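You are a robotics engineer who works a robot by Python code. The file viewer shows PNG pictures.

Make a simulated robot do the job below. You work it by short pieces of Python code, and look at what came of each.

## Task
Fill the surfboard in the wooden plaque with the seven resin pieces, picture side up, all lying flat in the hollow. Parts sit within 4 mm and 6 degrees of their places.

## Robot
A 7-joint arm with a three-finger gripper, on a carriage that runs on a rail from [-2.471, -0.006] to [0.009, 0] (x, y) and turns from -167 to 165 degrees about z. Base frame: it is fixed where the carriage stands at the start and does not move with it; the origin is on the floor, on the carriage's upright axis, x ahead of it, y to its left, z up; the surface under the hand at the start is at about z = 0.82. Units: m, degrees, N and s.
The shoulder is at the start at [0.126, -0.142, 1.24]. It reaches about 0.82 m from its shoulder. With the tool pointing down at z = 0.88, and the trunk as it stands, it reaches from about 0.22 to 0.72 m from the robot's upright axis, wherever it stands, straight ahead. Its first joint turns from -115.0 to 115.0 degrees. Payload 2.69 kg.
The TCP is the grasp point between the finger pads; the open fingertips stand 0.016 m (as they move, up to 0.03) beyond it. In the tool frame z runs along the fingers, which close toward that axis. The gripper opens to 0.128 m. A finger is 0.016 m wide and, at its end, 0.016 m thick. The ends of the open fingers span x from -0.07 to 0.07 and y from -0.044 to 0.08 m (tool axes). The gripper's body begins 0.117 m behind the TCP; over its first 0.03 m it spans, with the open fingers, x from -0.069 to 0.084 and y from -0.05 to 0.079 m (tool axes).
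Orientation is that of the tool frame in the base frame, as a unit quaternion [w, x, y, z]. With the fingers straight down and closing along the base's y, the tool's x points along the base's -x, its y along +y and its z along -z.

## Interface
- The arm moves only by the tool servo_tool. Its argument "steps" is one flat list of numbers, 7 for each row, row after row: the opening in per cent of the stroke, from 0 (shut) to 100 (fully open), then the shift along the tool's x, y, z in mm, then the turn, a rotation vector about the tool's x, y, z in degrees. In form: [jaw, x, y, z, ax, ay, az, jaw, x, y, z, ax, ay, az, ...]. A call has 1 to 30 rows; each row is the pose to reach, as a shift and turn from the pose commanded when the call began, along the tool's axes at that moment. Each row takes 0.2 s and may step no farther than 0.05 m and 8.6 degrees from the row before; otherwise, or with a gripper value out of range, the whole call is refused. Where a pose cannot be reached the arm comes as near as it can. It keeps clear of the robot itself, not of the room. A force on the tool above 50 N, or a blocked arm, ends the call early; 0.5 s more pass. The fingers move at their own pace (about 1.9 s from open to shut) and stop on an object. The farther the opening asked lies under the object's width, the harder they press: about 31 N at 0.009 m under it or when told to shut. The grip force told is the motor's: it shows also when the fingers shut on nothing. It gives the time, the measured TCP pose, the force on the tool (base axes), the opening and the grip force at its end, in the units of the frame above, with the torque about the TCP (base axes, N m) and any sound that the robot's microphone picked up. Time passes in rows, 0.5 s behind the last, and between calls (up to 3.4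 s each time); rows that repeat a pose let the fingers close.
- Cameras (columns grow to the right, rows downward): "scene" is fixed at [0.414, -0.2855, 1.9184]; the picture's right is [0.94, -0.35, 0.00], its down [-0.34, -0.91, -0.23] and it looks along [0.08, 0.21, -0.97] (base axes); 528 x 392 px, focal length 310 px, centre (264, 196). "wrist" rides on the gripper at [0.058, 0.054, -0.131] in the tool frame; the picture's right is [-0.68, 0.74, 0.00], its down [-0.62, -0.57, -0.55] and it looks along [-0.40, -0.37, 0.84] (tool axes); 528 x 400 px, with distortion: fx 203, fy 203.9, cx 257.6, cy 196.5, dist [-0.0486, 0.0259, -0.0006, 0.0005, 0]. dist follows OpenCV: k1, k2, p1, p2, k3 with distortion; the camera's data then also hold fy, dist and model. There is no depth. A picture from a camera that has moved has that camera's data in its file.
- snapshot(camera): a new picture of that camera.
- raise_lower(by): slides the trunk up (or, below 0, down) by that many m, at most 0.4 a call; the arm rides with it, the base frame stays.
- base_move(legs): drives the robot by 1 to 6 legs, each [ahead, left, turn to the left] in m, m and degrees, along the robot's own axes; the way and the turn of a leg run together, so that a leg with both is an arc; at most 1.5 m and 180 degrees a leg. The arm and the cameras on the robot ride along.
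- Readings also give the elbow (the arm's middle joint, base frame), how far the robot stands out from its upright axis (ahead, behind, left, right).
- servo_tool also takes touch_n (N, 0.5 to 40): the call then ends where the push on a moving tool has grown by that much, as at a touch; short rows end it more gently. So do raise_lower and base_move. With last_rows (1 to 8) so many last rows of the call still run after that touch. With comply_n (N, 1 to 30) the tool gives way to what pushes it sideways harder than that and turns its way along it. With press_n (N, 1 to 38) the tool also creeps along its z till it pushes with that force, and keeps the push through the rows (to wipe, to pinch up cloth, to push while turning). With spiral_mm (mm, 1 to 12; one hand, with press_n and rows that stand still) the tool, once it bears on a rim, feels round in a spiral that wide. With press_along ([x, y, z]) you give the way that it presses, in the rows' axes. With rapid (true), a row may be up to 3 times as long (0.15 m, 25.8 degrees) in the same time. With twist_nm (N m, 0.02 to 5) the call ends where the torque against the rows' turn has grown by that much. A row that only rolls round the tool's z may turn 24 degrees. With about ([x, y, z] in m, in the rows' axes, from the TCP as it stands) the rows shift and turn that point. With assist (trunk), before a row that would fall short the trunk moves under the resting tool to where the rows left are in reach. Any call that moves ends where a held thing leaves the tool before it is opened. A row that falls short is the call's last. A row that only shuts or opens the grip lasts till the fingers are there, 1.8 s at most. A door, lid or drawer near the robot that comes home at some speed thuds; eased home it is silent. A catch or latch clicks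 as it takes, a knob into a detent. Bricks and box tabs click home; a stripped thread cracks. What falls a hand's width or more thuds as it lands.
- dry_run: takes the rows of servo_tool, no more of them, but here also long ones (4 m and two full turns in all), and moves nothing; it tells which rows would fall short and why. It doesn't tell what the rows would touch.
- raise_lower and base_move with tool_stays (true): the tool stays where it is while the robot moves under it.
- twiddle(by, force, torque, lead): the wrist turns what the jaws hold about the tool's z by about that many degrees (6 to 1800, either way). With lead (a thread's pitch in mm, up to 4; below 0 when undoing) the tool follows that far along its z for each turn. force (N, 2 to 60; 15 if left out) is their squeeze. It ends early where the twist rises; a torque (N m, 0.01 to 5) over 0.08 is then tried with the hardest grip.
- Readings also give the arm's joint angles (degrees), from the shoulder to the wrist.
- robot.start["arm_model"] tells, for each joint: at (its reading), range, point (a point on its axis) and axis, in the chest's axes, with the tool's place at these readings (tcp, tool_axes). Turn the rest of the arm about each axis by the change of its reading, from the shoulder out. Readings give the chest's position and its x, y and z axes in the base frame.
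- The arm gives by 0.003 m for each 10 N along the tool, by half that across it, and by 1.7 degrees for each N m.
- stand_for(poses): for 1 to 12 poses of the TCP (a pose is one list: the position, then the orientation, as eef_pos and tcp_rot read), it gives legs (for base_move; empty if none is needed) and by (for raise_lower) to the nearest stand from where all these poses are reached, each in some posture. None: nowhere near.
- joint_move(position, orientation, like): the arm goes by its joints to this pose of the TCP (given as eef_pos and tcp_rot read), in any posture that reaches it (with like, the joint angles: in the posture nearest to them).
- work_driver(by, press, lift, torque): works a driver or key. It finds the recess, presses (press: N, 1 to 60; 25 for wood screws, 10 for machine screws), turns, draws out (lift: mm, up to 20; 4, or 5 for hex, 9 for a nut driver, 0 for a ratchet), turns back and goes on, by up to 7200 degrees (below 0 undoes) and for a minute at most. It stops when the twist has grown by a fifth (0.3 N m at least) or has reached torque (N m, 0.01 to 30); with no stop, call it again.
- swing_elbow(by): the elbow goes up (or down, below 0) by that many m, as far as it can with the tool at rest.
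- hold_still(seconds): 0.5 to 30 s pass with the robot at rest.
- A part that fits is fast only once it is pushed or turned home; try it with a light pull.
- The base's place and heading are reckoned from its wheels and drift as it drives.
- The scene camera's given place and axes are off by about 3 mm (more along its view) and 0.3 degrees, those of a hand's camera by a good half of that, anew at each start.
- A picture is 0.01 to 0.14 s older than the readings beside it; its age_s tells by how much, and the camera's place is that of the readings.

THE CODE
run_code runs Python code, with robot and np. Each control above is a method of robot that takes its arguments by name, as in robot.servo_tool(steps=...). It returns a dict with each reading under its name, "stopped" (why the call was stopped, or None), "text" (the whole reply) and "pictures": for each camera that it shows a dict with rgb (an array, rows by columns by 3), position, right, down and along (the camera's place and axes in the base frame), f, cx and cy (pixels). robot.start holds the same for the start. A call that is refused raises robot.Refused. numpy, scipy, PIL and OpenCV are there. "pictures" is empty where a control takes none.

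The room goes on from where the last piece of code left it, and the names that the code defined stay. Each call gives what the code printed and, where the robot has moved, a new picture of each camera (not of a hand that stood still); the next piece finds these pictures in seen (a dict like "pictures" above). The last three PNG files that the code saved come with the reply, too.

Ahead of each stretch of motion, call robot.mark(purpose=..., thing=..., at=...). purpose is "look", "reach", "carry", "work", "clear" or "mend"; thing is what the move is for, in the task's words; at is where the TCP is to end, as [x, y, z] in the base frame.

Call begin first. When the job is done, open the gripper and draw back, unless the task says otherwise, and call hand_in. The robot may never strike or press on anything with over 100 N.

Request:
begin()

```text
The code runs in /workdir/runs/start0.
time: 0.0
eef_pos: [0.3839, -0.2735, 1.0871]
tcp_rot: [0.0, 0.0, 1.0, -0.001]
force: [-0.1, -0.1, 1.3]
wrist_torque: [0.01, -0.01, 0.01]
gripper_width: 0.1279
grip_force: 0.0
joint angles: [65.2, -38.2, 16.6, 124.3, -11.8, 45.4, -38.8]
elbow: [0.2283, -0.1937, 1.5263]
trunk travel left (down, up): [-0.877, 0.113]
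robot x, y, heading: [-0.0008, 0.0027, -0.1]
stands out: [0.464, 2.681, 0.231, 0.333]
chest position: [-0.0007, 0.0002, 1.2603]
chest axes: [[1.0, 0.0, 0.0], [0.0, 1.0, 0.0], [0.0, 0.0, 1.0]]
at 0 s; pictures: scene, wrist
```

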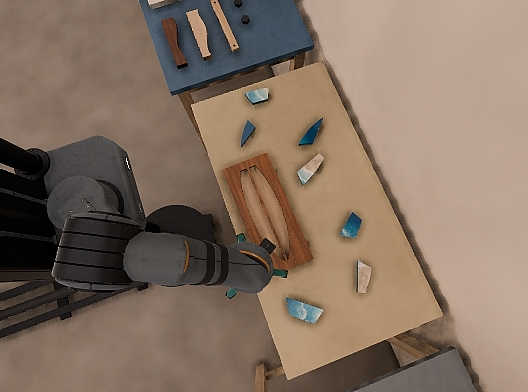

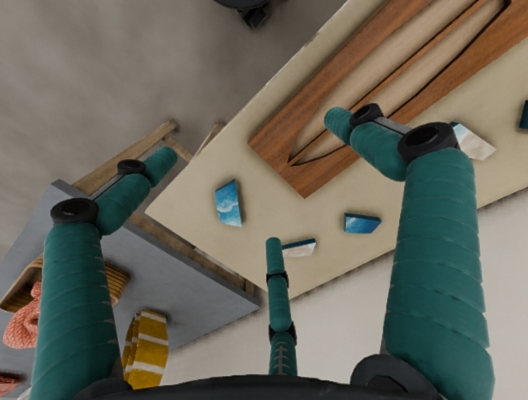

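```python
import cv2, json
from PIL import Image
s=robot.start
for k,v in s.items():
    if k not in('pictures','text'): print(k,v)
for c,p in s['pictures'].items():
    print(c,{k:v for k,v in p.items() if k!='rgb'})
im=s['pictures']['scene']['rgb']
Image.fromarray(im[60:350,190:420]).resize((230*4,290*4),Image.LANCZOS).save('a.png')
Image.fromarray(s['pictures']['wrist']['rgb']).resize((528*3,400*3),Image.LANCZOS).save('b.png')
```

```text
stopped None
time 0.0
eef_pos [0.3839, -0.2735, 1.0871]
tcp_rot [0.0, 0.0, 1.0, -0.001]
force [-0.1, -0.1, 1.3]
wrist_torque [0.01, -0.01, 0.01]
gripper_width 0.1279
grip_force 0.0
joint angles [65.2, -38.2, 16.6, 124.3, -11.8, 45.4, -38.8]
elbow [0.2283, -0.1937, 1.5263]
trunk travel left (down, up) [-0.877, 0.113]
robot x, y, heading [-0.0008, 0.0027, -0.1]
stands out [0.464, 2.681, 0.231, 0.333]
chest position [-0.0007, 0.0002, 1.2603]
chest axes [[1.0, 0.0, 0.0], [0.0, 1.0, 0.0], [0.0, 0.0, 1.0]]
arm_model {'at': [65.16, -38.16, 16.62, 124.33, -11.81, 45.39, -38.8], 'range': [[-112.0, 112.0], [-135.0, 135.0], [-18.0, 155.0], [2.0, 147.0], [-164.0, 164.0], [-164.0, 164.0], [-172.0, 172.0]], 'point': [[0.06, 0.0, -0.1], [0.126, -0.1425, -0.02], [0.126, -0.1425, 0.0], [0.2292, -0.195, 0.2652], [0.2953, -0.2288, 0.2293], [0.3843, -0.2741, 0.1062], [0.3843, -0.2741, 0.0362]], 'axis': [[0.0, 0.0, -1.0], [0.0, 0.0, -1.0], [0.4539, 0.891, 0.0], [0.4539, 0.891, 0.0], [0.5613, -0.2859, -0.7767], [0.5428, 0.6747, -0.5001], [0.0, 0.0, -1.0]], 'slides': [False, False, False, False, False, False, False], 'tcp': [0.3843, -0.2741, -0.1738], 'tool_axes': [[-1.0, 0.0002, 0.0], [0.0002, 1.0, 0.0], [0.0, 0.0, -1.0]]}
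scene {'position': array([ 0.414 , -0.2855,  1.9184]), 'right': array([ 0.9374, -0.3482,  0.    ]), 'down': array([-0.3393, -0.9134, -0.225 ]), 'along': array([ 0.0783,  0.2109, -0.9744]), 'f': 310.1, 'cx': 264.0, 'cy': 196.0, 'age_s': 0.038}
wrist {'position': array([ 0.3275, -0.2205,  1.2164]), 'right': array([ 0.6765,  0.7365, -0.0009]), 'down': array([ 0.6161, -0.5653,  0.5484]), 'along': array([ 0.4035, -0.3716, -0.8362]), 'f': 203.0, 'cx': 257.6, 'cy': 196.5, 'fy': 203.9, 'dist': array([-0.0486,  0.0259, -0.0006,  0.0005,  0.    ]), 'model': 'radial', 'age_s': 0.04}
at 0 s; pictures: a.png, b.png
```

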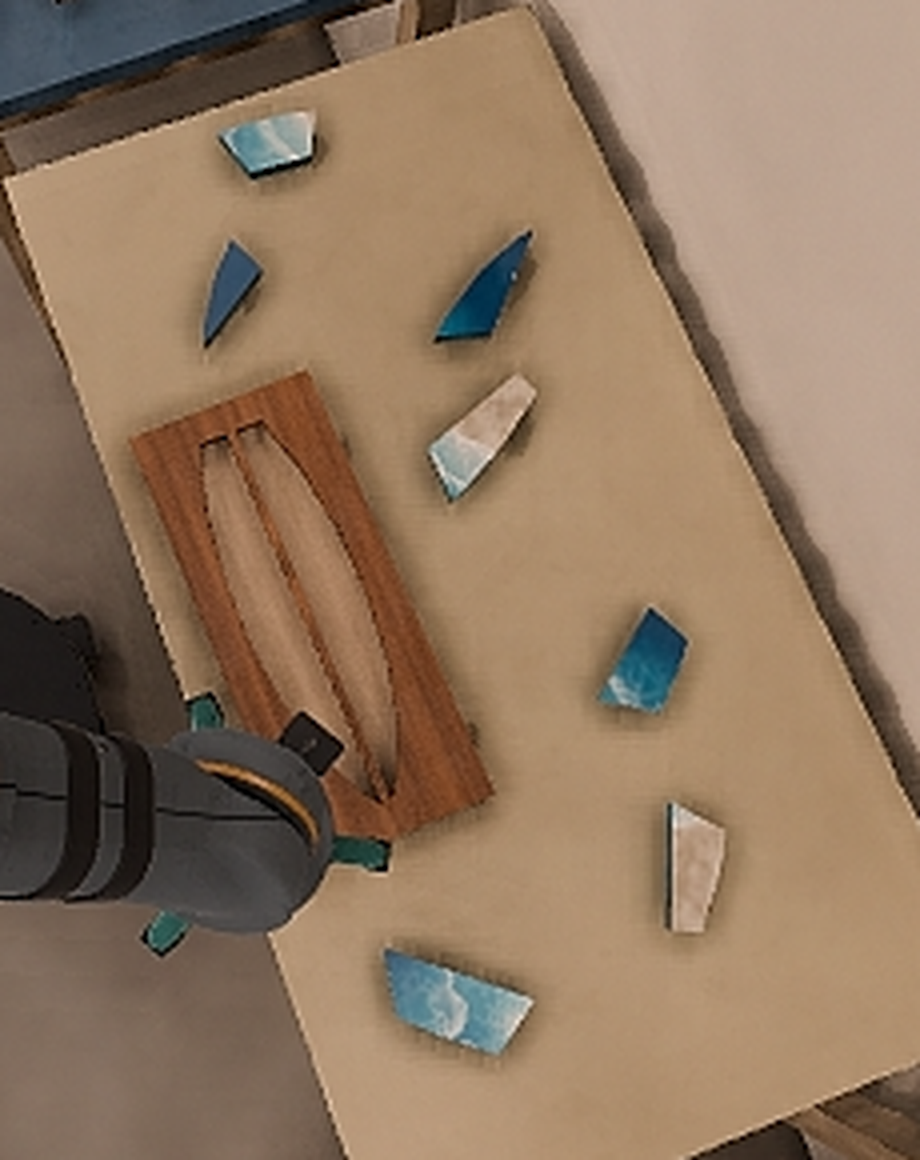

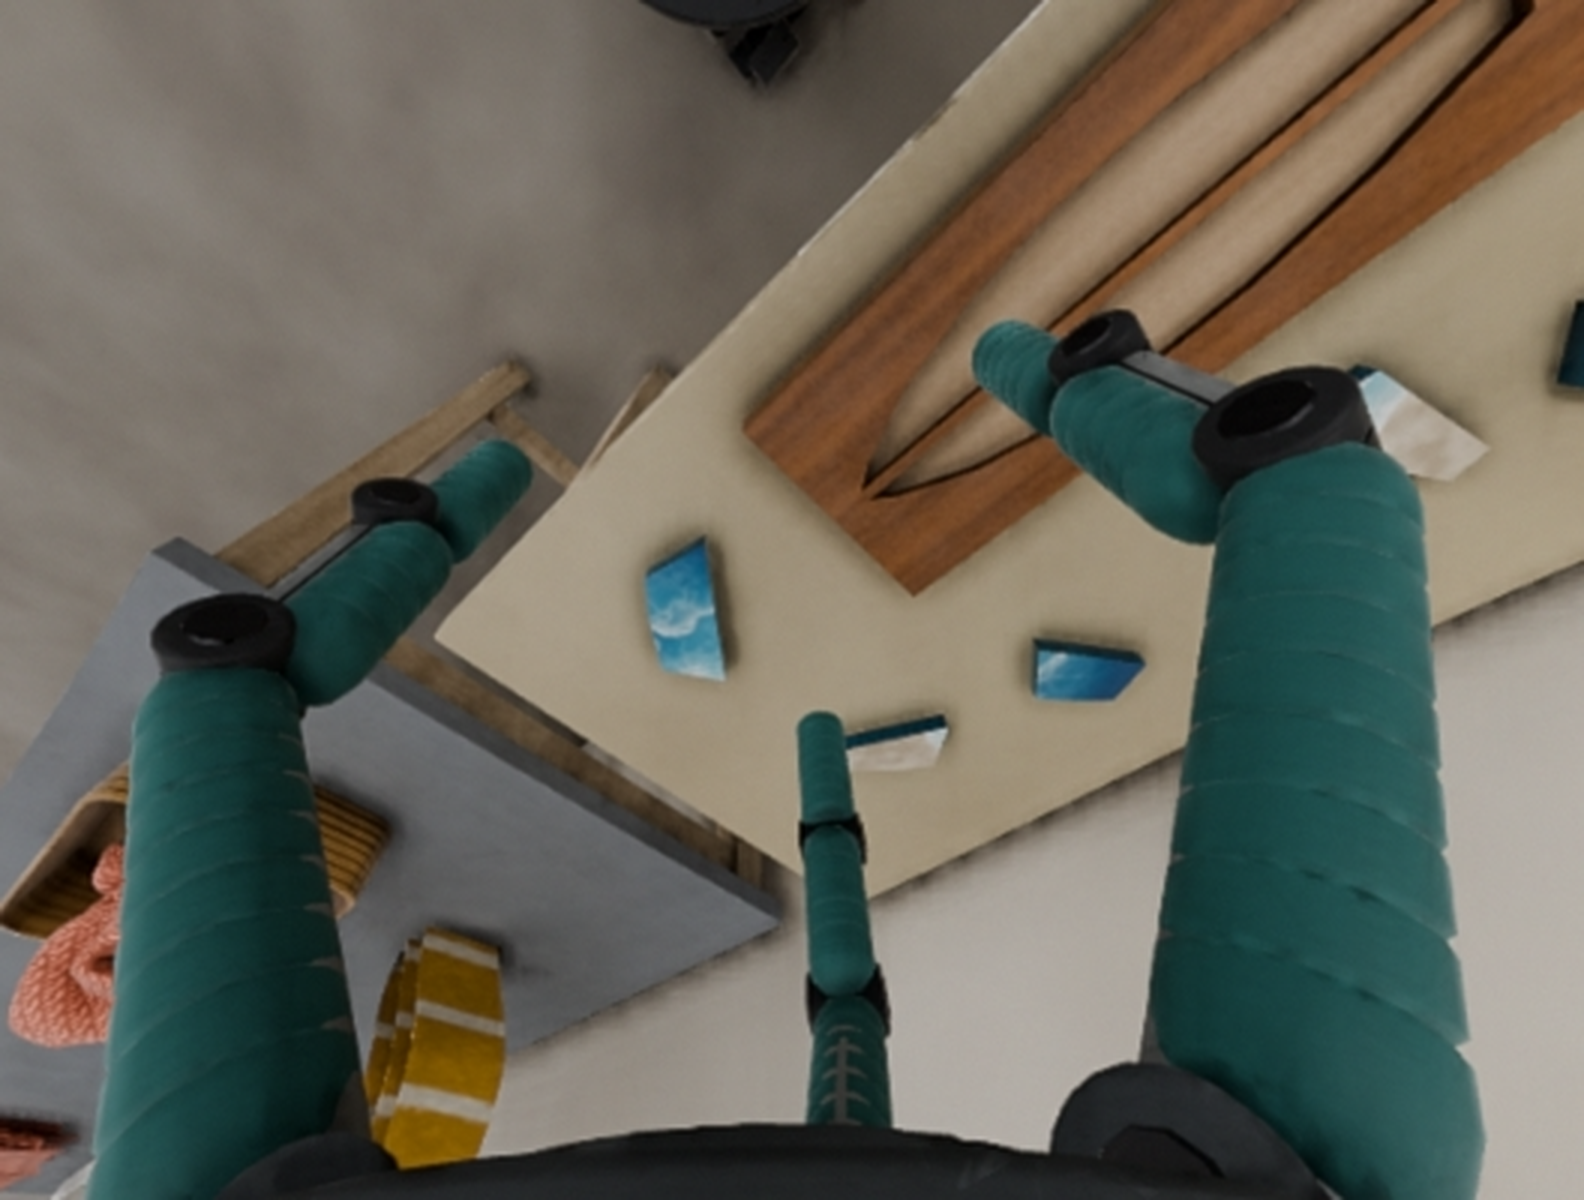

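```python
from scipy.spatial.transform import Rotation as Rot
def proj(p,P):
    P=np.asarray(P,float); d=P-p['position']
    x=d@p['right']; y=d@p['down']; z=d@p['along']
    z=np.where(z<1e-4,1e-4,z)
    x=x/z;y=y/z
    if 'dist' in p:
        k1,k2,p1,p2,k3=p['dist']; r2=x*x+y*y
        f=1+k1*r2+k2*r2*r2+k3*r2**3
        x,y=x*f+2*p1*x*y+p2*(r2+2*x*x), y*f+p1*(r2+2*y*y)+2*p2*x*y
    return np.stack([p['cx']+p['f']*x,p['cy']+p.get('fy',p['f'])*y],-1)
def ray(p,uv):
    uv=np.asarray(uv,float).reshape(-1,2)
    x=(uv[:,0]-p['cx'])/p['f']; y=(uv[:,1]-p['cy'])/p.get('fy',p['f'])
    if 'dist' in p:
        k1,k2,p1,p2,k3=p['dist']; x0,y0=x.copy(),y.copy()
        for i in range(30):
            r2=x*x+y*y; f=1+k1*r2+k2*r2*r2+k3*r2**3
            x,y=(x0-(2*p1*x*y+p2*(r2+2*x*x)))/f,(y0-(p1*(r2+2*y*y)+2*p2*x*y))/f
    return x[:,None]*p['right']+y[:,None]*p['down']+p['along']
def back(p,uv,z):
    d=ray(p,uv); t=(z-p['position'][2])/d[:,2]
    return p['position']+t[:,None]*d
def tri(obs):
    A=np.zeros((3,3));b=np.zeros(3)
    for p,uv in obs:
        d=ray(p,uv)[0]; d/=np.linalg.norm(d); M=np.eye(3)-np.outer(d,d); A+=M;b+=M@p['position']
    X=np.linalg.solve(A,b)
    return X,[np.round(proj(p,X)-uv,2) for p,uv in obs]
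def ortho(p,x0,x1,y0,y1,z,res=0.001,interp=cv2.INTER_CUBIC):
    # picture right=+x, up=+y
    xs=np.arange(x0,x1,res); ys=np.arange(y1,y0,-res)
    X,Y=np.meshgrid(xs,ys); uv=proj(p,np.stack([X,Y,np.full_like(X,z)],-1)).astype(np.float32)
    return cv2.remap(p['rgb'],uv[...,0],uv[...,1],interp)
def grid(im,x0,x1,y0,y1,res,step=0.05):
    im=im.copy()
    for x in np.arange(np.ceil(x0/step)*step,x1,step):
        u=int(round((x-x0)/res)); cv2.line(im,(u,0),(u,10),(255,255,0),1); cv2.putText(im,'%.2f'%x,(u+2,22),0,0.4,(255,255,0),1)
        for y in np.arange(np.ceil(y0/step)*step,y1,step):
            v=int(round((y1-y)/res)); cv2.drawMarker(im,(u,v),(255,255,0),cv2.MARKER_CROSS,5,1)
    for y in np.arange(np.ceil(y0/step)*step,y1,step):
        v=int(round((y1-y)/res)); cv2.putText(im,'%.2f'%y,(2,v+4),0,0.4,(255,255,0),1)
    return im
S0=s['pictures']['scene'];W0=s['pictures']['wrist']
def sa(u,v): return np.array([190+(u+.5)/4-.5,60+(v+.5)/4-.5])
def wb(u,v): return np.array([(u+.5)/3-.5,(v+.5)/3-.5])
print(tri([(S0,sa(495,793)),(W0,wb(915,597))]))
print(tri([(S0,sa(388,803)),(W0,wb(868,495))]))
print(tri([(S0,sa(533,997)),(W0,wb(725,682))]))
print(tri([(S0,sa(384,949)),(W0,wb(704,540))]))
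print(tri([(S0,np.array([288,379.5])),(W0,wb(436,635))]))
print(tri([(S0,np.array([442.5,315])),(W0,wb(868,900))]))
b=(0.28,0.85,-0.5,0.5)
o=grid(ortho(S0,*b,0.83,0.0008),*b,0.0008); o2=grid(ortho(W0,*b,0.83,0.0008),*b,0.0008)
Image.fromarray(np.hstack([o,o2])).save('a.png')
```

```text
(array([ 0.58279912, -0.31361978,  0.84251227]), [array([-0.02, -0.04]), array([-0.07,  0.04])])
(array([ 0.49455296, -0.28948455,  0.8420893 ]), [array([-0.01, -0.11]), array([-0.19,  0.07])])
(array([ 0.54903591, -0.47783299,  0.83913433]), [array([-0.13,  0.25]), array([0.35, 0.03])])
(array([ 0.4485485 , -0.40052363,  0.82866601]), [array([-0.03,  0.04]), array([0.06, 0.03])])
(array([ 0.36325079, -0.64214978,  0.81109674]), [array([-0.24,  0.16]), array([0.34, 0.16])])
(array([ 0.93095279, -0.63281673,  0.80650368]), [array([ 0.22, -3.3 ]), array([-2.92,  0.32])])
at 0 s; pictures: a.png
```

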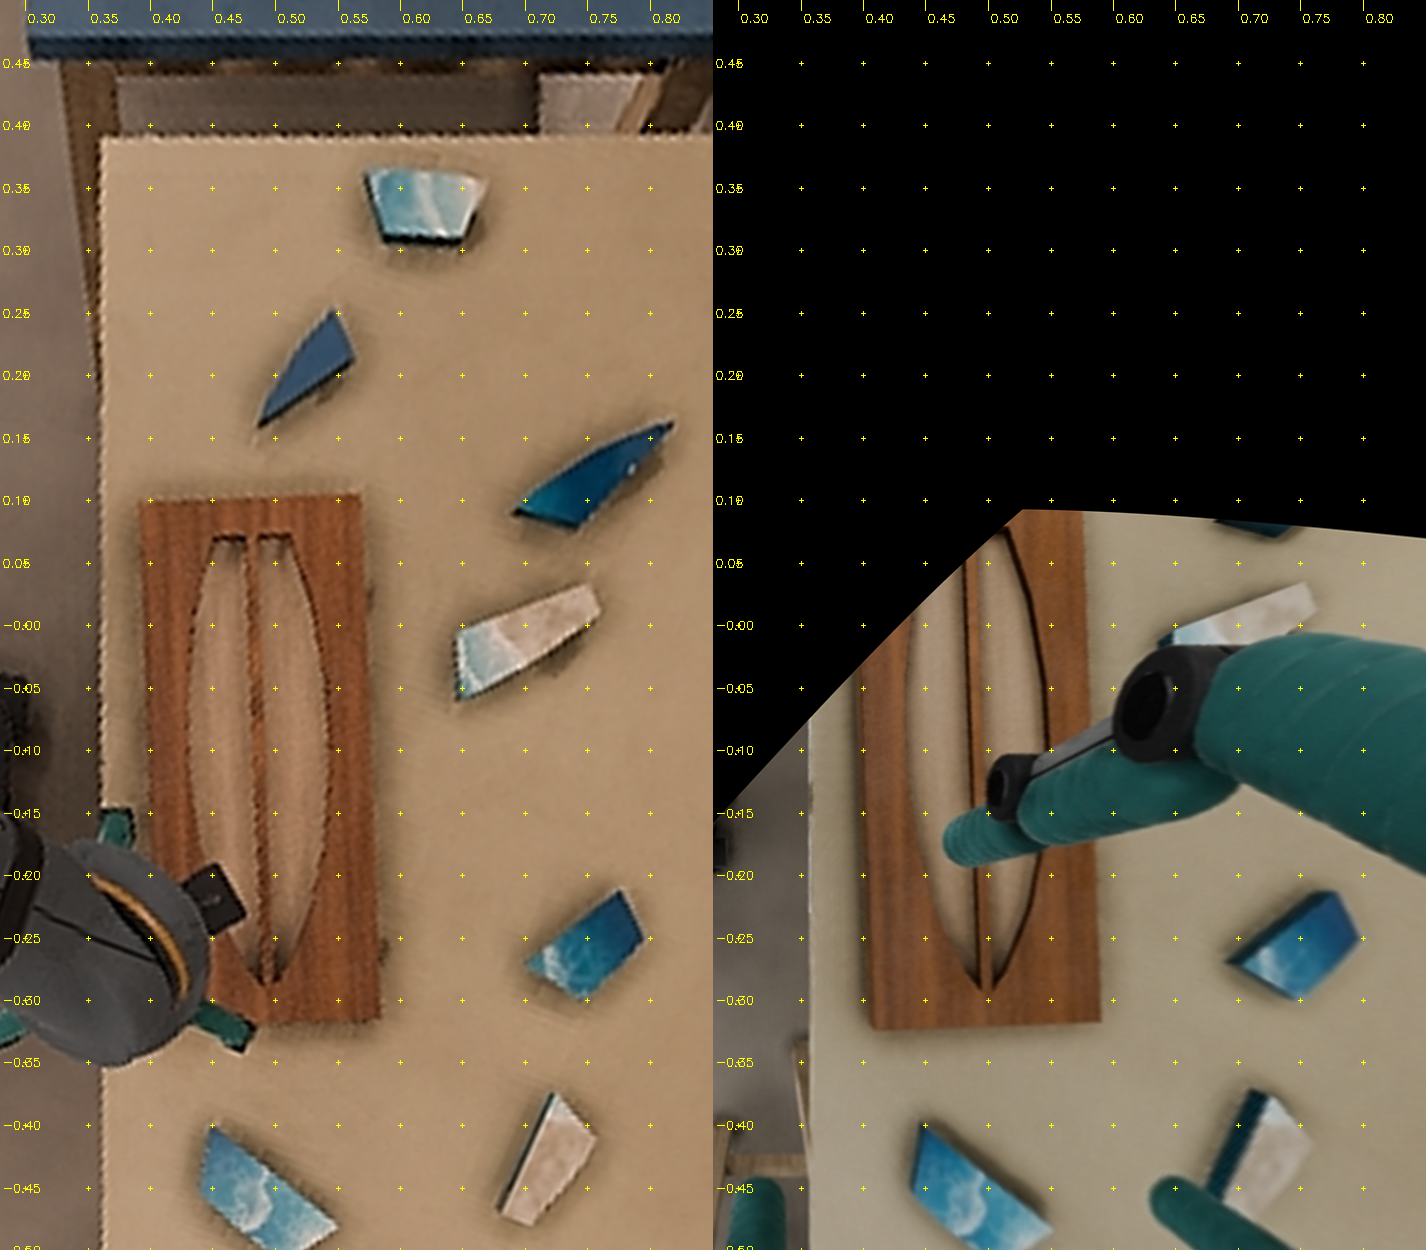

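```python
pcs=dict(A=(0.62,0.335),B=(0.535,0.21),C=(0.742,0.108),D=(0.695,-0.01),E=(0.75,-0.255),F=(0.718,-0.425),G=(0.485,-0.458))
for k,(x,y) in pcs.items():
    try:
        r=robot.stand_for(poses=[[x,y,0.85,0,0,1,0]])
        print(k,np.hypot(x,y),r['text'] if isinstance(r,dict) else r)
    except Exception as e: print(k,e)
p0=np.array(s['eef_pos'])
for k,(x,y) in pcs.items():
    d=np.array([x,y,0.85])-p0
    r=robot.dry_run(steps=[100,-d[0]*1000,d[1]*1000,-d[2]*1000,0,0,0]); print(k,r['text'])
```

```text
A 0.7047162549565605 legs: None
by: None
B 0.574739071231459 legs: [[0.0, 0.0, 30.0]]
by: -0.1
C 0.7498186447401798 legs: None
by: None
D 0.6950719387228922 legs: [[0.0, 0.0, 30.0]]
by: -0.1
E 0.7921647555906536 legs: None
by: None
F 0.8343554398456331 legs: None
by: None
G 0.6670749583067858 legs: []
by: -0.1
A every row is in reach
B every row is in reach
C would fall short: row 1 (row 1: the arm can't take that pose from this posture; short by 0.03 m and 0.0 degrees; no clear posture reaches the last pose from here; it does with the tool turned by [11.0, -11.0, 0.0] degrees about the base axes; with assist the robot looks for a place from which the rows are in reach)
D every row is in reach
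E would fall short: row 1 (row 1: the arm can't take that pose from this posture; short by 0.08 m and 0.0 degrees; no clear posture reaches the last pose from here; it does with the tool turned by [0.0, -30.0, 0.0] degrees about the base axes; with assist the robot looks for a place from which the rows are in reach)
F would fall short: row 1 (row 1: the arm can't take that pose from this posture; short by 0.126 m and 0.0 degrees; no clear posture reaches the last pose from here; with assist the robot looks for a place from which the rows are in reach)
G every row is in reach
at 0 s; pictures: scene, wrist
```

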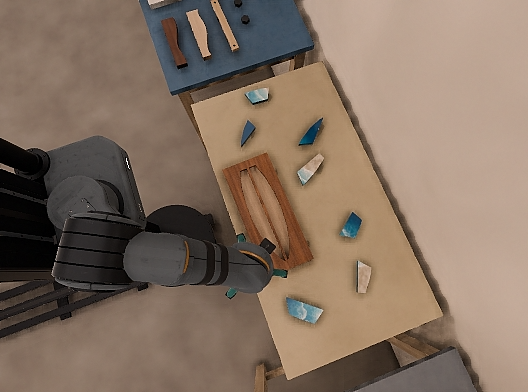

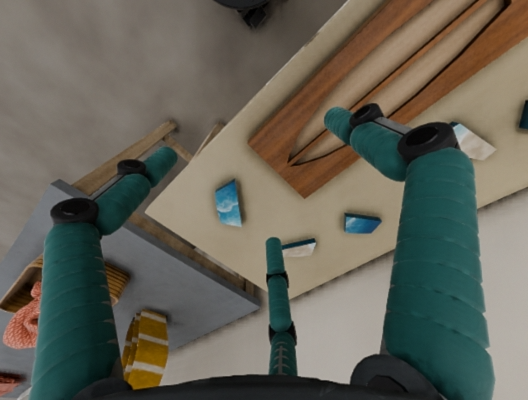

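```python
def Rq(q): return Rot.from_quat([q[1],q[2],q[3],q[0]]).as_matrix()
def qR(R):
    q=Rot.from_matrix(R).as_quat(); return [q[3],q[0],q[1],q[2]]
R0=Rq(s['tcp_rot']); p0=np.array(s['eef_pos'])
print('cam in tool',R0.T@(W0['position']-p0),R0.T@W0['right'],R0.T@W0['down'],R0.T@W0['along'])
FA=np.radians([90,-30,210])
def zoom(p,u0,u1,v0,v1,k):
    im=cv2.resize(p['rgb'][v0:v1,u0:u1],None,fx=k,fy=k,interpolation=cv2.INTER_CUBIC)
    return im,(lambda uv:(np.asarray(uv)-[u0,v0]+.5)*k-.5)
def sph(p,c,r,n=40):
    d=c-p['position'];L=np.linalg.norm(d);d=d/L
    a=np.cross(d,[0.3,0.5,0.1]);a/=np.linalg.norm(a);b=np.cross(d,a)
    t=np.linspace(0,2*np.pi,n,endpoint=False); rr=r*np.sqrt(1-(r/L)**2)
    return proj(p,c-d*r*r/L+rr*(np.cos(t)[:,None]*a+np.sin(t)[:,None]*b))
def poly(im,pts,col=(255,0,0),closed=True):
    cv2.polylines(im,[np.round(np.asarray(pts)*16).astype(np.int32)],closed,col,1,cv2.LINE_AA,4)
im,T=zoom(W0,100,420,80,300,5)
for a in FA:
    c=p0+R0@np.array([0.072*np.cos(a),0.072*np.sin(a),0.008])
    poly(im,T(sph(W0,c,0.008)))
Image.fromarray(im).save('a.png')
b=(0.38,0.85,-0.53,-0.05)
o=grid(ortho(S0,*b,0.834,0.0006),*b,0.0006); 
b=(0.38,0.85,-0.09,0.39)
o2=grid(ortho(S0,*b,0.834,0.0006),*b,0.0006)
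n=min(len(o),len(o2))
Image.fromarray(np.hstack([o[:n],o2[:n]])).save('b.png')
```

```text
cam in tool [ 0.0564      0.05274129 -0.12940574] [-6.76500000e-01  7.36500327e-01 -5.73000327e-04] [-0.6161     -0.56639567 -0.5472683 ] [-0.4035     -0.36992686  0.83694153]
at 0 s; pictures: a.png, b.png
```

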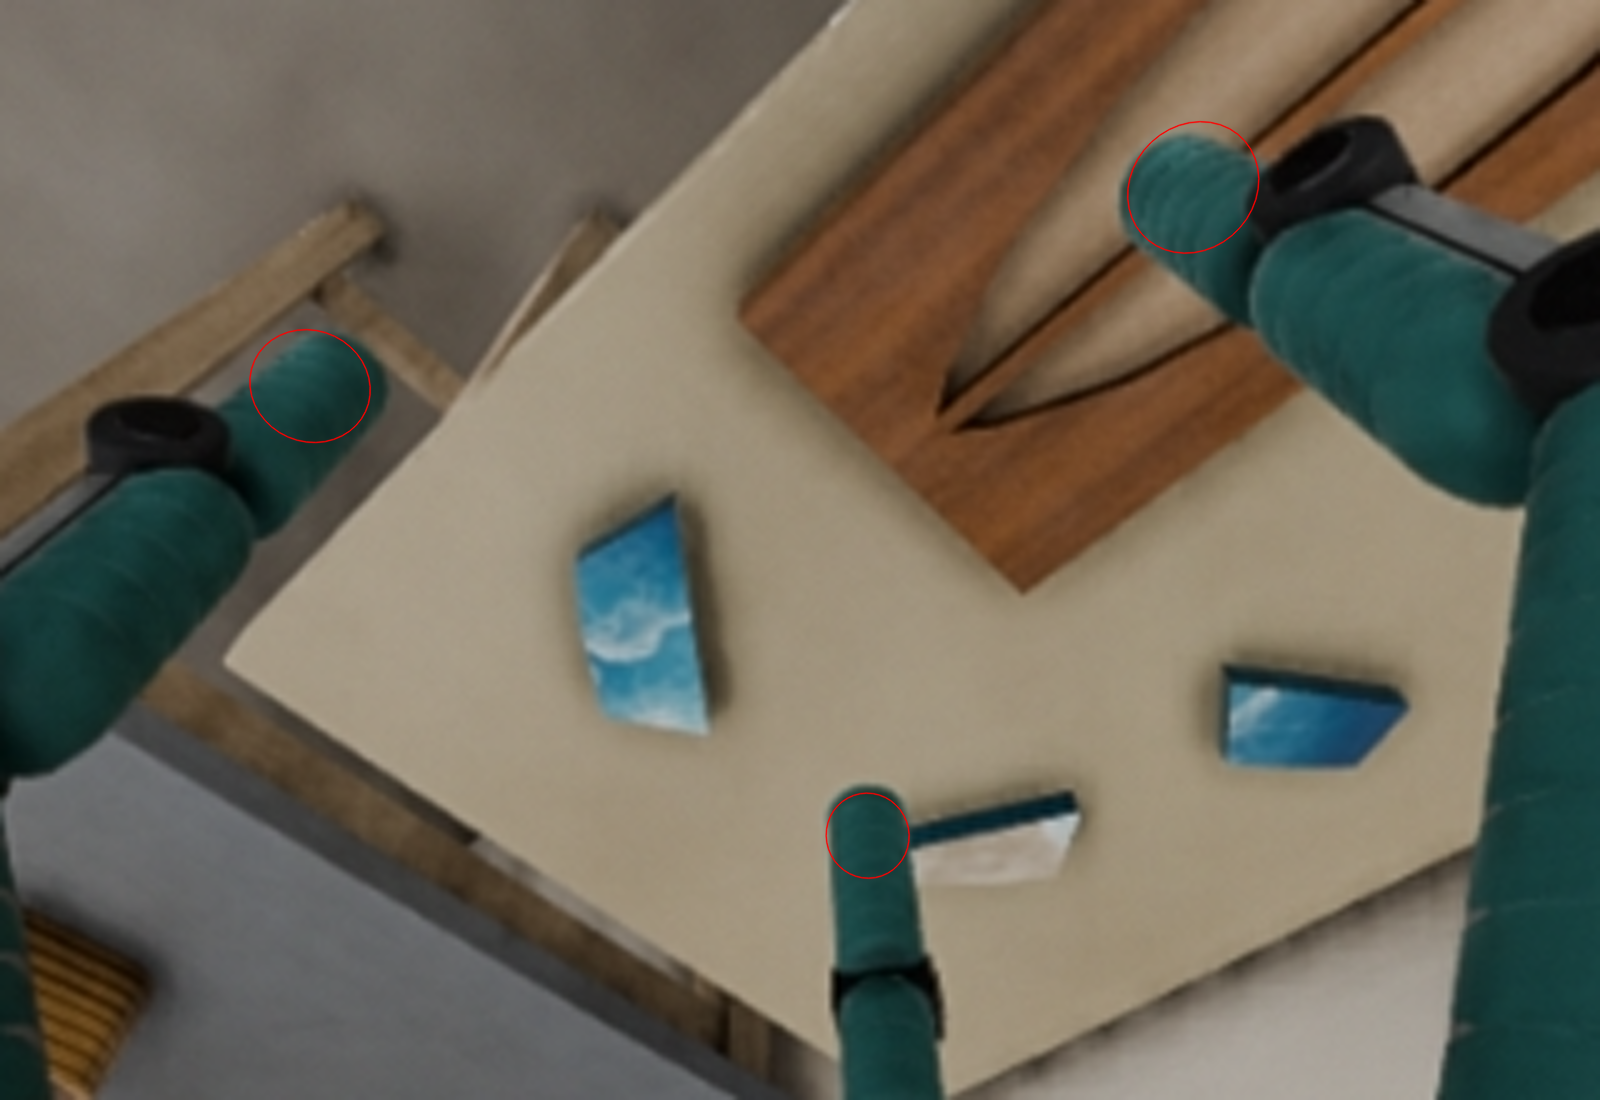

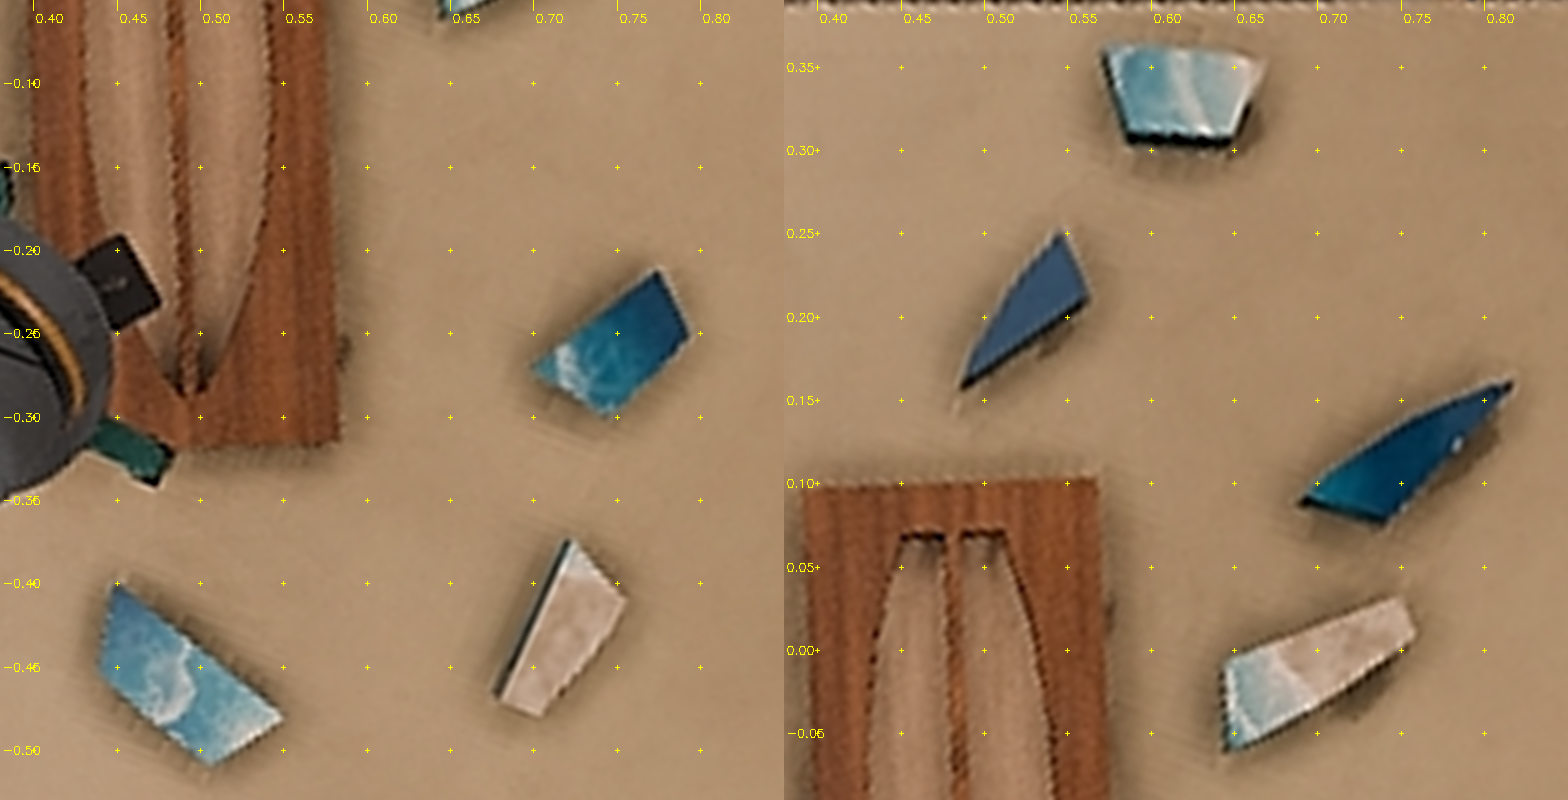

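```python
RD=np.diag([-1.,1,-1])
def Rz(a): return Rot.from_euler('z',a,degrees=True).as_matrix()
def Rt(psi,tilt=0,az=0):
    # tool down with yaw psi; fingers lean toward azimuth az by tilt
    ax=np.array([np.sin(np.radians(az)),-np.cos(np.radians(az)),0])
    return Rot.from_rotvec(ax*np.radians(tilt)).as_matrix()@Rz(psi)@RD
cmd=dict(p=np.array([0.3837,-0.2738,1.0867]),R=Rt(0),jaw=100.)
LOG=[dict(name='start',r=s,W=W0,S=S0,p=cmd['p'].copy(),R=cmd['R'].copy())]
def show(r):
    print({k:r.get(k) for k in ['stopped','time','eef_pos','tcp_rot','force','wrist_torque','gripper_width','grip_force','joint angles','chest position']})
    known=('time','eef_pos','tcp_rot','force:','wrist_torque','gripper_width','grip_force','joint angles','elbow','trunk travel','robot x','stands out','chest')
    for l in r['text'].split('\n'):
        if l.strip() and not l.startswith(known): print('  >>',l)
def rec(name,r):
    W=robot.snapshot(camera='wrist')['pictures']['wrist']; S=robot.snapshot(camera='scene')['pictures']['scene']
    LOG.append(dict(name=name,r=r,W=W,S=S,p=cmd['p'].copy(),R=cmd['R'].copy()))
    e=Rot.from_matrix(Rq(r['tcp_rot'])@cmd['R'].T).as_rotvec(degrees=True)
    print('view',len(LOG)-1,name,'err mm',np.round((np.array(r['eef_pos'])-cmd['p'])*1000,1),'deg',np.round(e,2))
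from scipy.interpolate import PchipInterpolator
def plan(way,v=0.18,w=36,nmin=3,jfrac=1.0):
    # way: list of (p,R,jaw); smooth path through them from the commanded pose
    P=[cmd['p']]+[np.array(a[0],float) for a in way]; Rs=[cmd['R']]+[a[1] for a in way]; J=[cmd['jaw']]+[a[2] for a in way]
    dr=[Rot.from_matrix(Rs[i+1]@Rs[i].T).as_rotvec() for i in range(len(way))]
    dt=[max(np.linalg.norm(P[i+1]-P[i])/v,np.degrees(np.linalg.norm(dr[i]))/w,abs(J[i+1]-J[i])/55,0.35 if len(way)>1 else 0.01) for i in range(len(way))]
    t=np.r_[0,np.cumsum(dt)]; fp=PchipInterpolator(t,np.array(P))
    ang=np.r_[0,np.cumsum([np.linalg.norm(d)+1e-9 for d in dr])]
    n=min(30,max(nmin,int(np.ceil(t[-1]/0.2))+1))
    while True:
        k=np.arange(n)+0.5; wt=np.minimum(1,np.minimum(k,n-k)/2.0); u=np.cumsum(wt)/wt.sum()*t[-1]; u[-1]=t[-1]
        out=[]
        for x in u:
            i=min(np.searchsorted(t,x,side='right')-1,len(way)-1); f=(x-t[i])/dt[i]
            out.append((fp(x),Rot.from_rotvec(dr[i]*f).as_matrix()@Rs[i],J[i+1]))
        pp=[cmd['p']]+[o[0] for o in out]; rr=[cmd['R']]+[o[1] for o in out]
        ms=max(np.linalg.norm(pp[i+1]-pp[i]) for i in range(n)); ma=max(np.degrees(Rot.from_matrix(rr[i+1]@rr[i].T).magnitude()) for i in range(n))
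        if (ms<0.048 and ma<8.3): break
        n+=1
        if n>30: raise Exception('too long')
    return out
def rows(out):
    st=[]
    for p,R,j in out:
        st+=[float(j)]+list(cmd['R'].T@(p-cmd['p'])*1000)+list(Rot.from_matrix(cmd['R'].T@R).as_rotvec(degrees=True))
    return [float(x) for x in st]
def go(name,way,v=0.18,w=36,nmin=3,hold=0,dry=False,**kw):
    out=plan(way,v,w,nmin); out+= [out[-1]]*hold; st=rows(out)
    d=robot.dry_run(steps=st)['text']
    if dry or 'every row' not in d:
        print('DRY',len(out),d); 
        if not dry: raise Exception('not in reach')
        return None
    r=robot.servo_tool(steps=st,**kw)
    if r['stopped']: cmd.update(p=np.array(r['eef_pos']),R=out[-1][1] if Rot.from_matrix(out[-1][1]@cmd['R'].T).magnitude()<1e-6 else Rq(r['tcp_rot']),jaw=out[-1][2])
    else: cmd.update(p=out[-1][0],R=out[-1][1],jaw=out[-1][2])
    show(r); rec(name,r); return r
robot.mark(purpose='reach',thing='long tail resin piece',at=[0.69,-0.008,0.85])
r=robot.raise_lower(by=-0.10); cmd['p']=cmd['p']+[0,0,-0.10]; show(r); rec('low',r)
r=go('via',[((0.52,-0.13,0.965),Rt(-10),85)])
Image.fromarray(LOG[-1]['W']['rgb']).resize((528*3,400*3),Image.LANCZOS).save('a.png')
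Image.fromarray(LOG[-2]['W']['rgb']).resize((528*3,400*3),Image.LANCZOS).save('b.png')
```

```text
{'stopped': None, 'time': 1.8, 'eef_pos': [0.3836, -0.2748, 0.9863], 'tcp_rot': [0.0, 0.0, 1.0, -0.001], 'force': [0.0, 0.0, 0.0], 'wrist_torque': [-0.02, -0.03, 0.01], 'gripper_width': 0.1279, 'grip_force': 0.2, 'joint angles': [65.4, -38.5, 16.7, 124.3, -11.8, 45.4, -38.7], 'chest position': [-0.0001, 0.0003, 1.1606]}
view 1 low err mm [-0.1 -1.  -0.4] deg [-0.11  0.    0.  ]
{'stopped': None, 'time': 3.5, 'eef_pos': [0.5219, -0.1286, 0.9643], 'tcp_rot': [-0.002, 0.086, 0.996, -0.003], 'force': [0.5, 0.6, 0.0], 'wrist_torque': [-0.03, 0.01, -0.01], 'gripper_width': 0.1087, 'grip_force': 0.1, 'joint angles': [41.8, -38.0, 28.3, 110.6, -12.9, 48.1, -6.2], 'chest position': [-0.0002, 0.0005, 1.1606]}
  >> joints allow a turn about the tool's z of: [190.0, -160.0]
view 2 via err mm [ 1.9  1.4 -0.7] deg [-0.32  0.26  0.13]
at 4 s; pictures: scene, wrist, a.png, b.png
```

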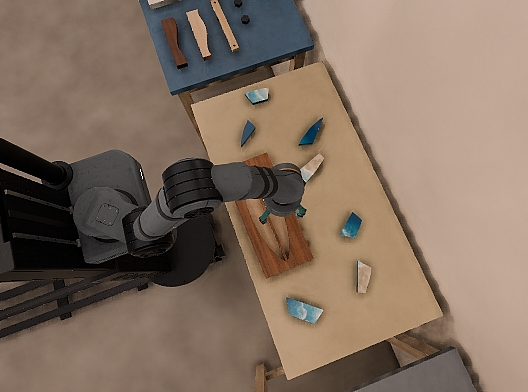

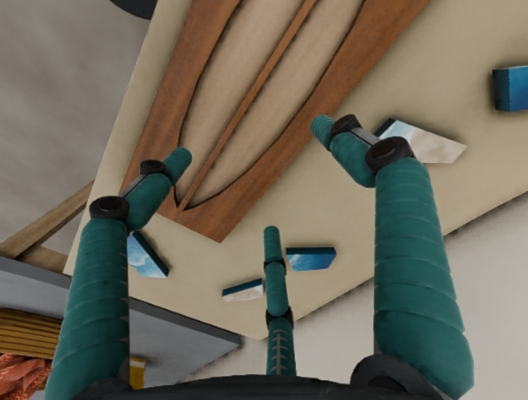

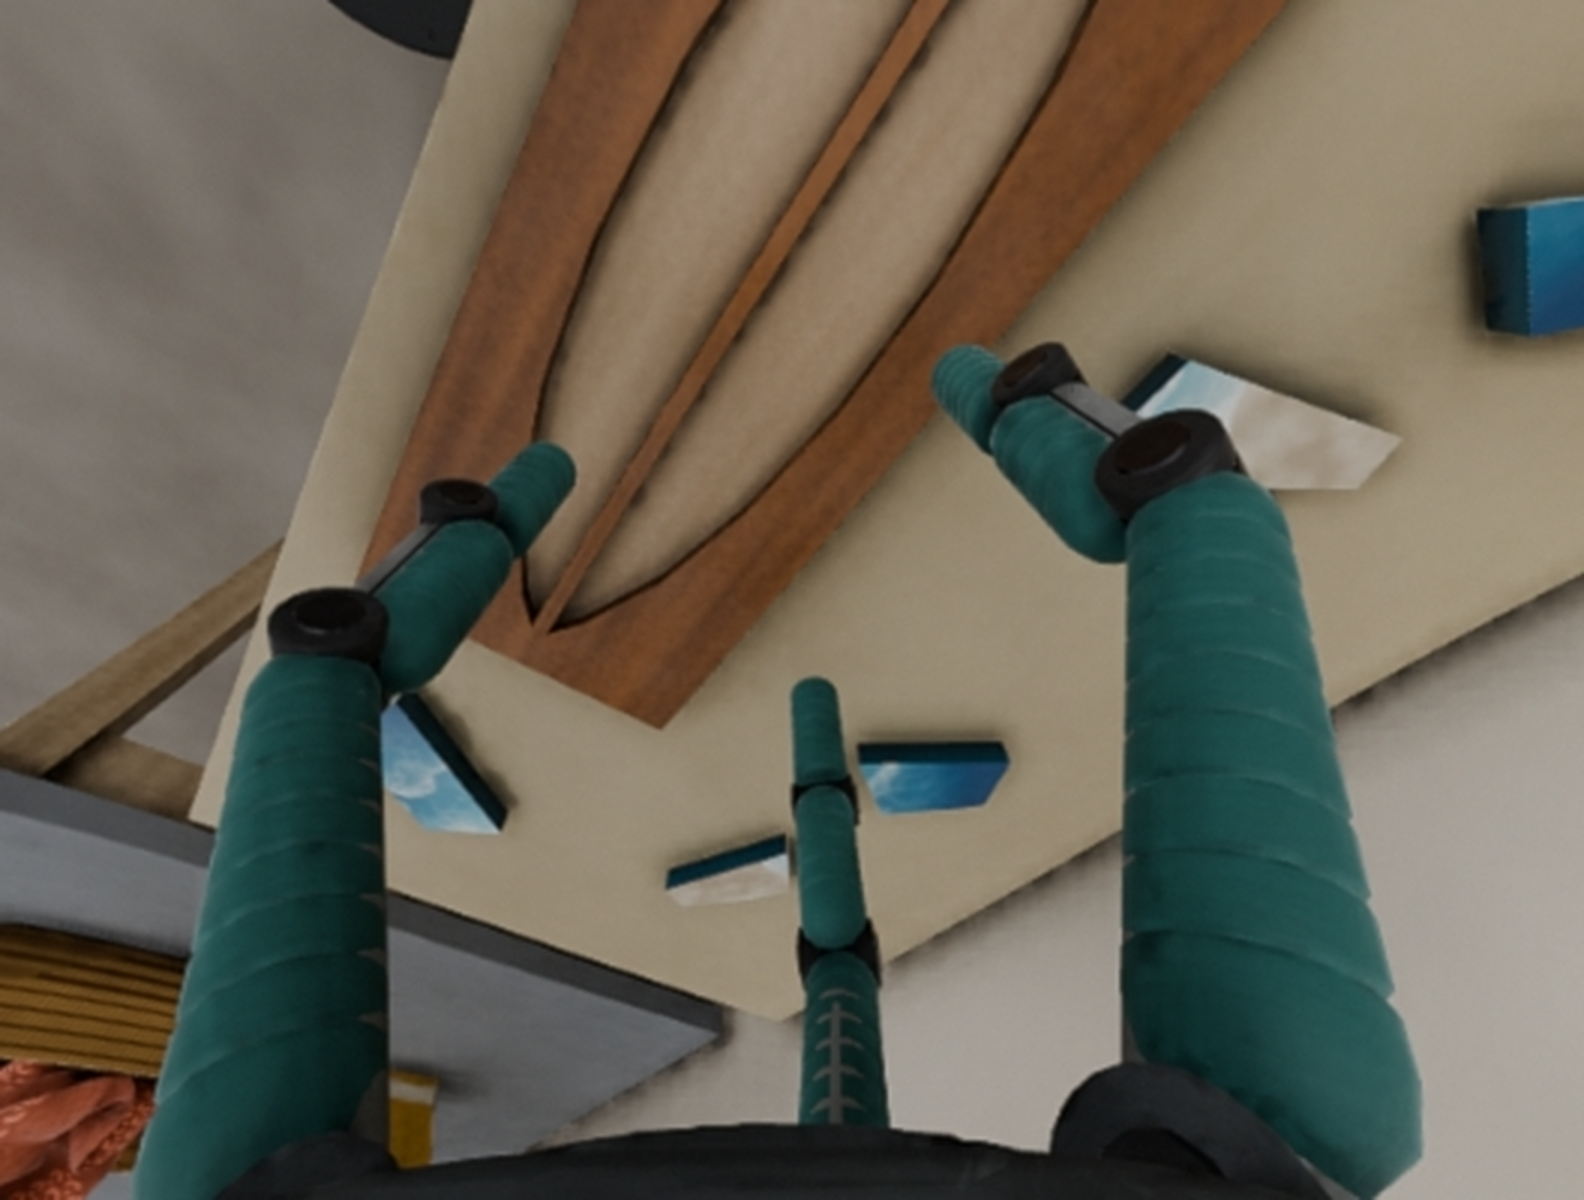

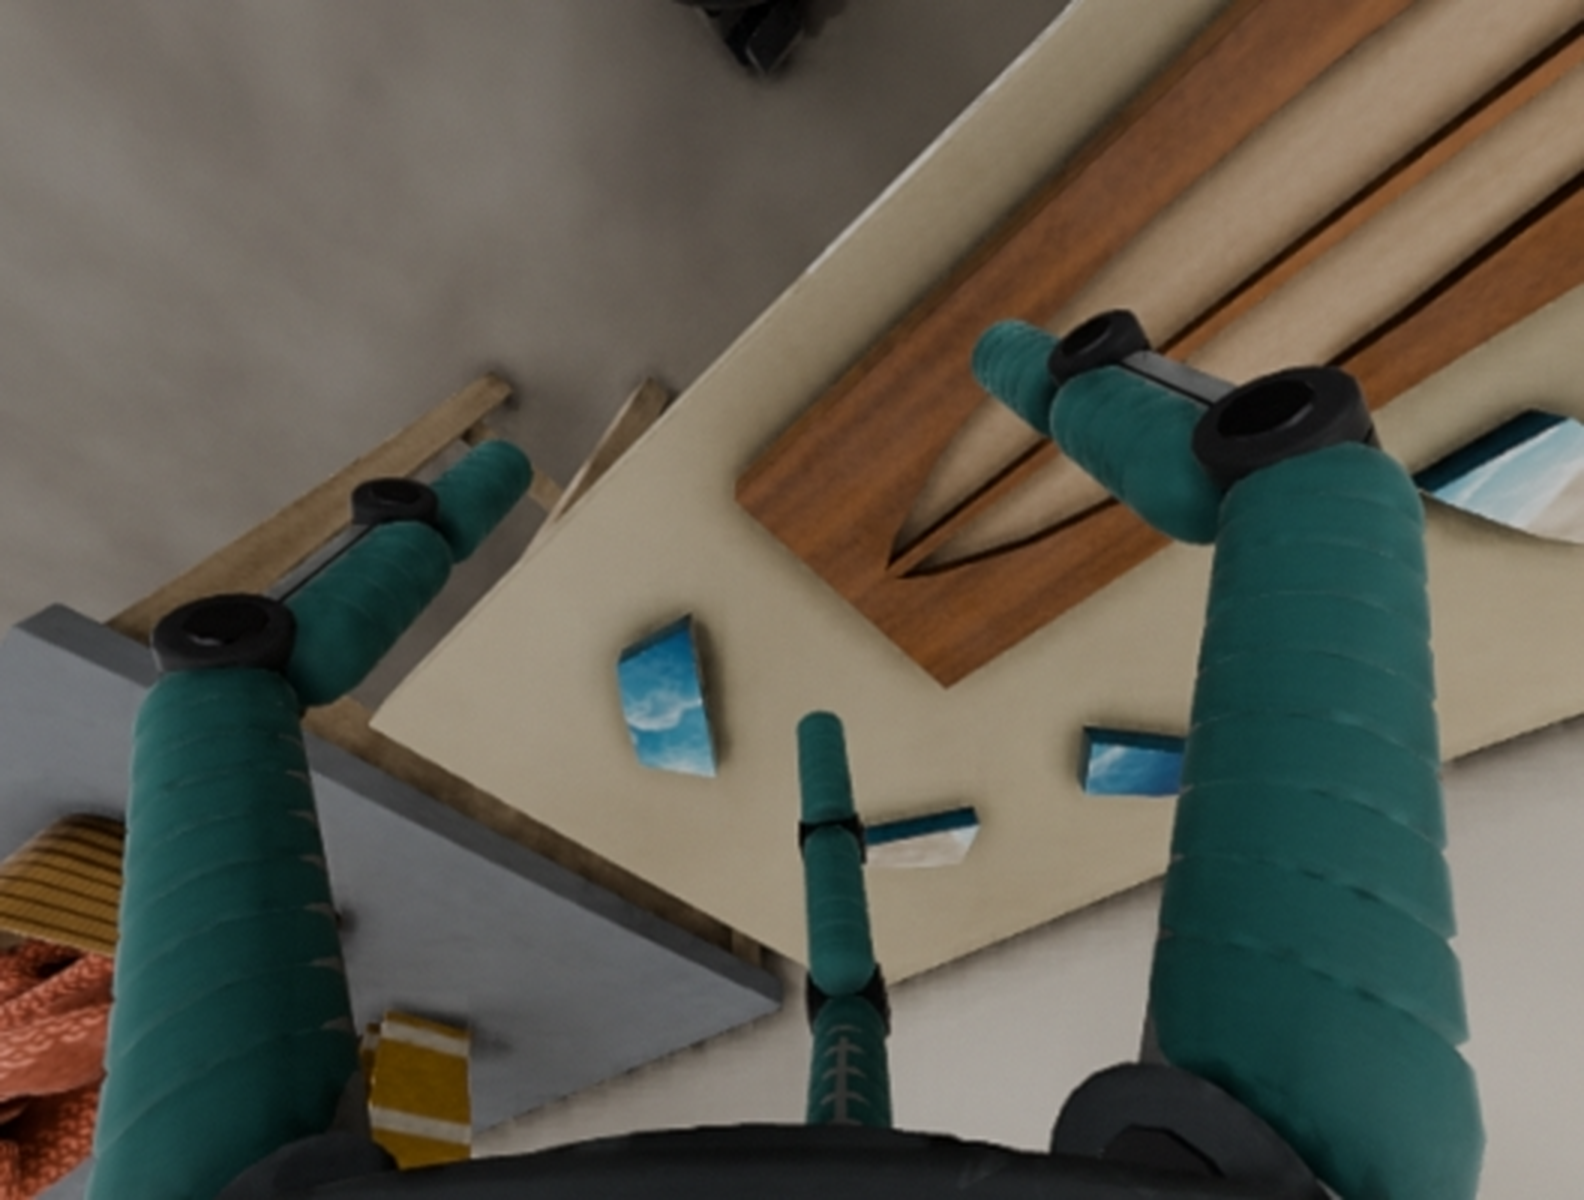

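```python
W=[l['W'] for l in LOG]
for l in LOG:
    R=Rq(l['r']['tcp_rot']);p=np.array(l['r']['eef_pos']);w=l['W']
    print(np.round(R.T@(w['position']-p),4),np.round(R.T@w['along'],4), w['position'], l['r']['pictures'].get('wrist',{}).get('position'))
print(robot.snapshot(camera='wrist')['text'])
def T3(n,*o): 
    X,e=tri([(W[i],wb(u,v)) for i,u,v in o]); print(n,np.round(X,4),e); return X
T3('plaque corner',(0,915,597),(1,947,689),(2,662,730))
T3('nose L',(0,863,490),(1,888,570),(2,531,627))
T3('nose R',(0,872,499),(1,898,578),(2,549,633))
T3('G tip top',(0,725,682),(1,716,777),(2,500,833))
T3('E top',(0,1037,650),(1,1089,738),(2,858,764))
T3('E bot',(0,1034,638),(1,1085,726),(2,859,744))
T3('F top',(0,949,728),(1,980,823),(2,786,852))
T3('F bot',(0,944,714),(1,974,807),(2,785,835))
T3('D top',(0,1381,371),(1,1577,418),(2,1189,360))
T3('D bot',(0,1358,365),(1,1533,409),(2,1171,352))
T3('table',(0,436,635),(1,371,721),(2,188,819))
b=(0.38,0.80,-0.33,0.12)
Image.fromarray(grid(ortho(W[2],*b,0.83,0.0004),*b,0.0004)).save('a.png')
im,T=zoom(W[2],130,390,90,310,6); Image.fromarray(im).save('b.png')
```

```text
[ 0.0564  0.0527 -0.1294] [-0.4035 -0.3699  0.8369] [ 0.3275 -0.2205  1.2164] [ 0.3275 -0.2205  1.2164]
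[ 0.0577  0.0534 -0.1307] [-0.4046 -0.3681  0.8371] [ 0.3259 -0.2211  1.1169] None
[ 0.0582  0.053  -0.1302] [-0.4052 -0.3688  0.8365] [ 0.4742 -0.0657  1.0944] None
taken
plaque corner [ 0.5811 -0.3129  0.8442] [array([-0.1 , -0.18]), array([0.07, 0.34]), array([ 0.05, -0.11])]
nose L [ 0.4876 -0.2885  0.8469] [array([0.03, 0.06]), array([-0.02,  0.26]), array([-0.08, -0.29])]
nose R [ 0.4971 -0.2883  0.8447] [array([-0.1 , -0.23]), array([0.08, 0.54]), array([ 0.02, -0.23])]
G tip top [ 0.5488 -0.4795  0.8364] [array([-0.12, -0.41]), array([-0.02,  0.43]), array([0.17, 0.06])]
E top [ 0.6985 -0.2721  0.8325] [array([-0.03, -0.36]), array([0.13, 1.46]), array([-0.13, -1.09])]
E bot [ 0.6995 -0.2697  0.8191] [array([ 0.07, -0.04]), array([-0.05,  0.3 ]), array([-0.05, -0.25])]
F top [ 0.7209 -0.373   0.8352] [array([-0.17, -0.5 ]), array([-0.01,  0.55]), array([0.21, 0.04])]
F bot [ 0.7192 -0.3728  0.8212] [array([0.02, 0.01]), array([0.02, 0.29]), array([-0.07, -0.31])]
D top [ 0.6419 -0.0074  0.8387] [array([ 0.24, -0.57]), array([-0.47,  0.47]), array([0.11, 0.34])]
D bot [ 0.645  -0.0058  0.8191] [array([ 0.38, -0.34]), array([-0.57,  0.47]), array([-0.05,  0.  ])]
table [ 0.3617 -0.6336  0.8197] [array([-0.02,  0.05]), array([0.03, 0.91]), array([-0.05, -0.91])]
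at 4 s; pictures: a.png, b.png
```

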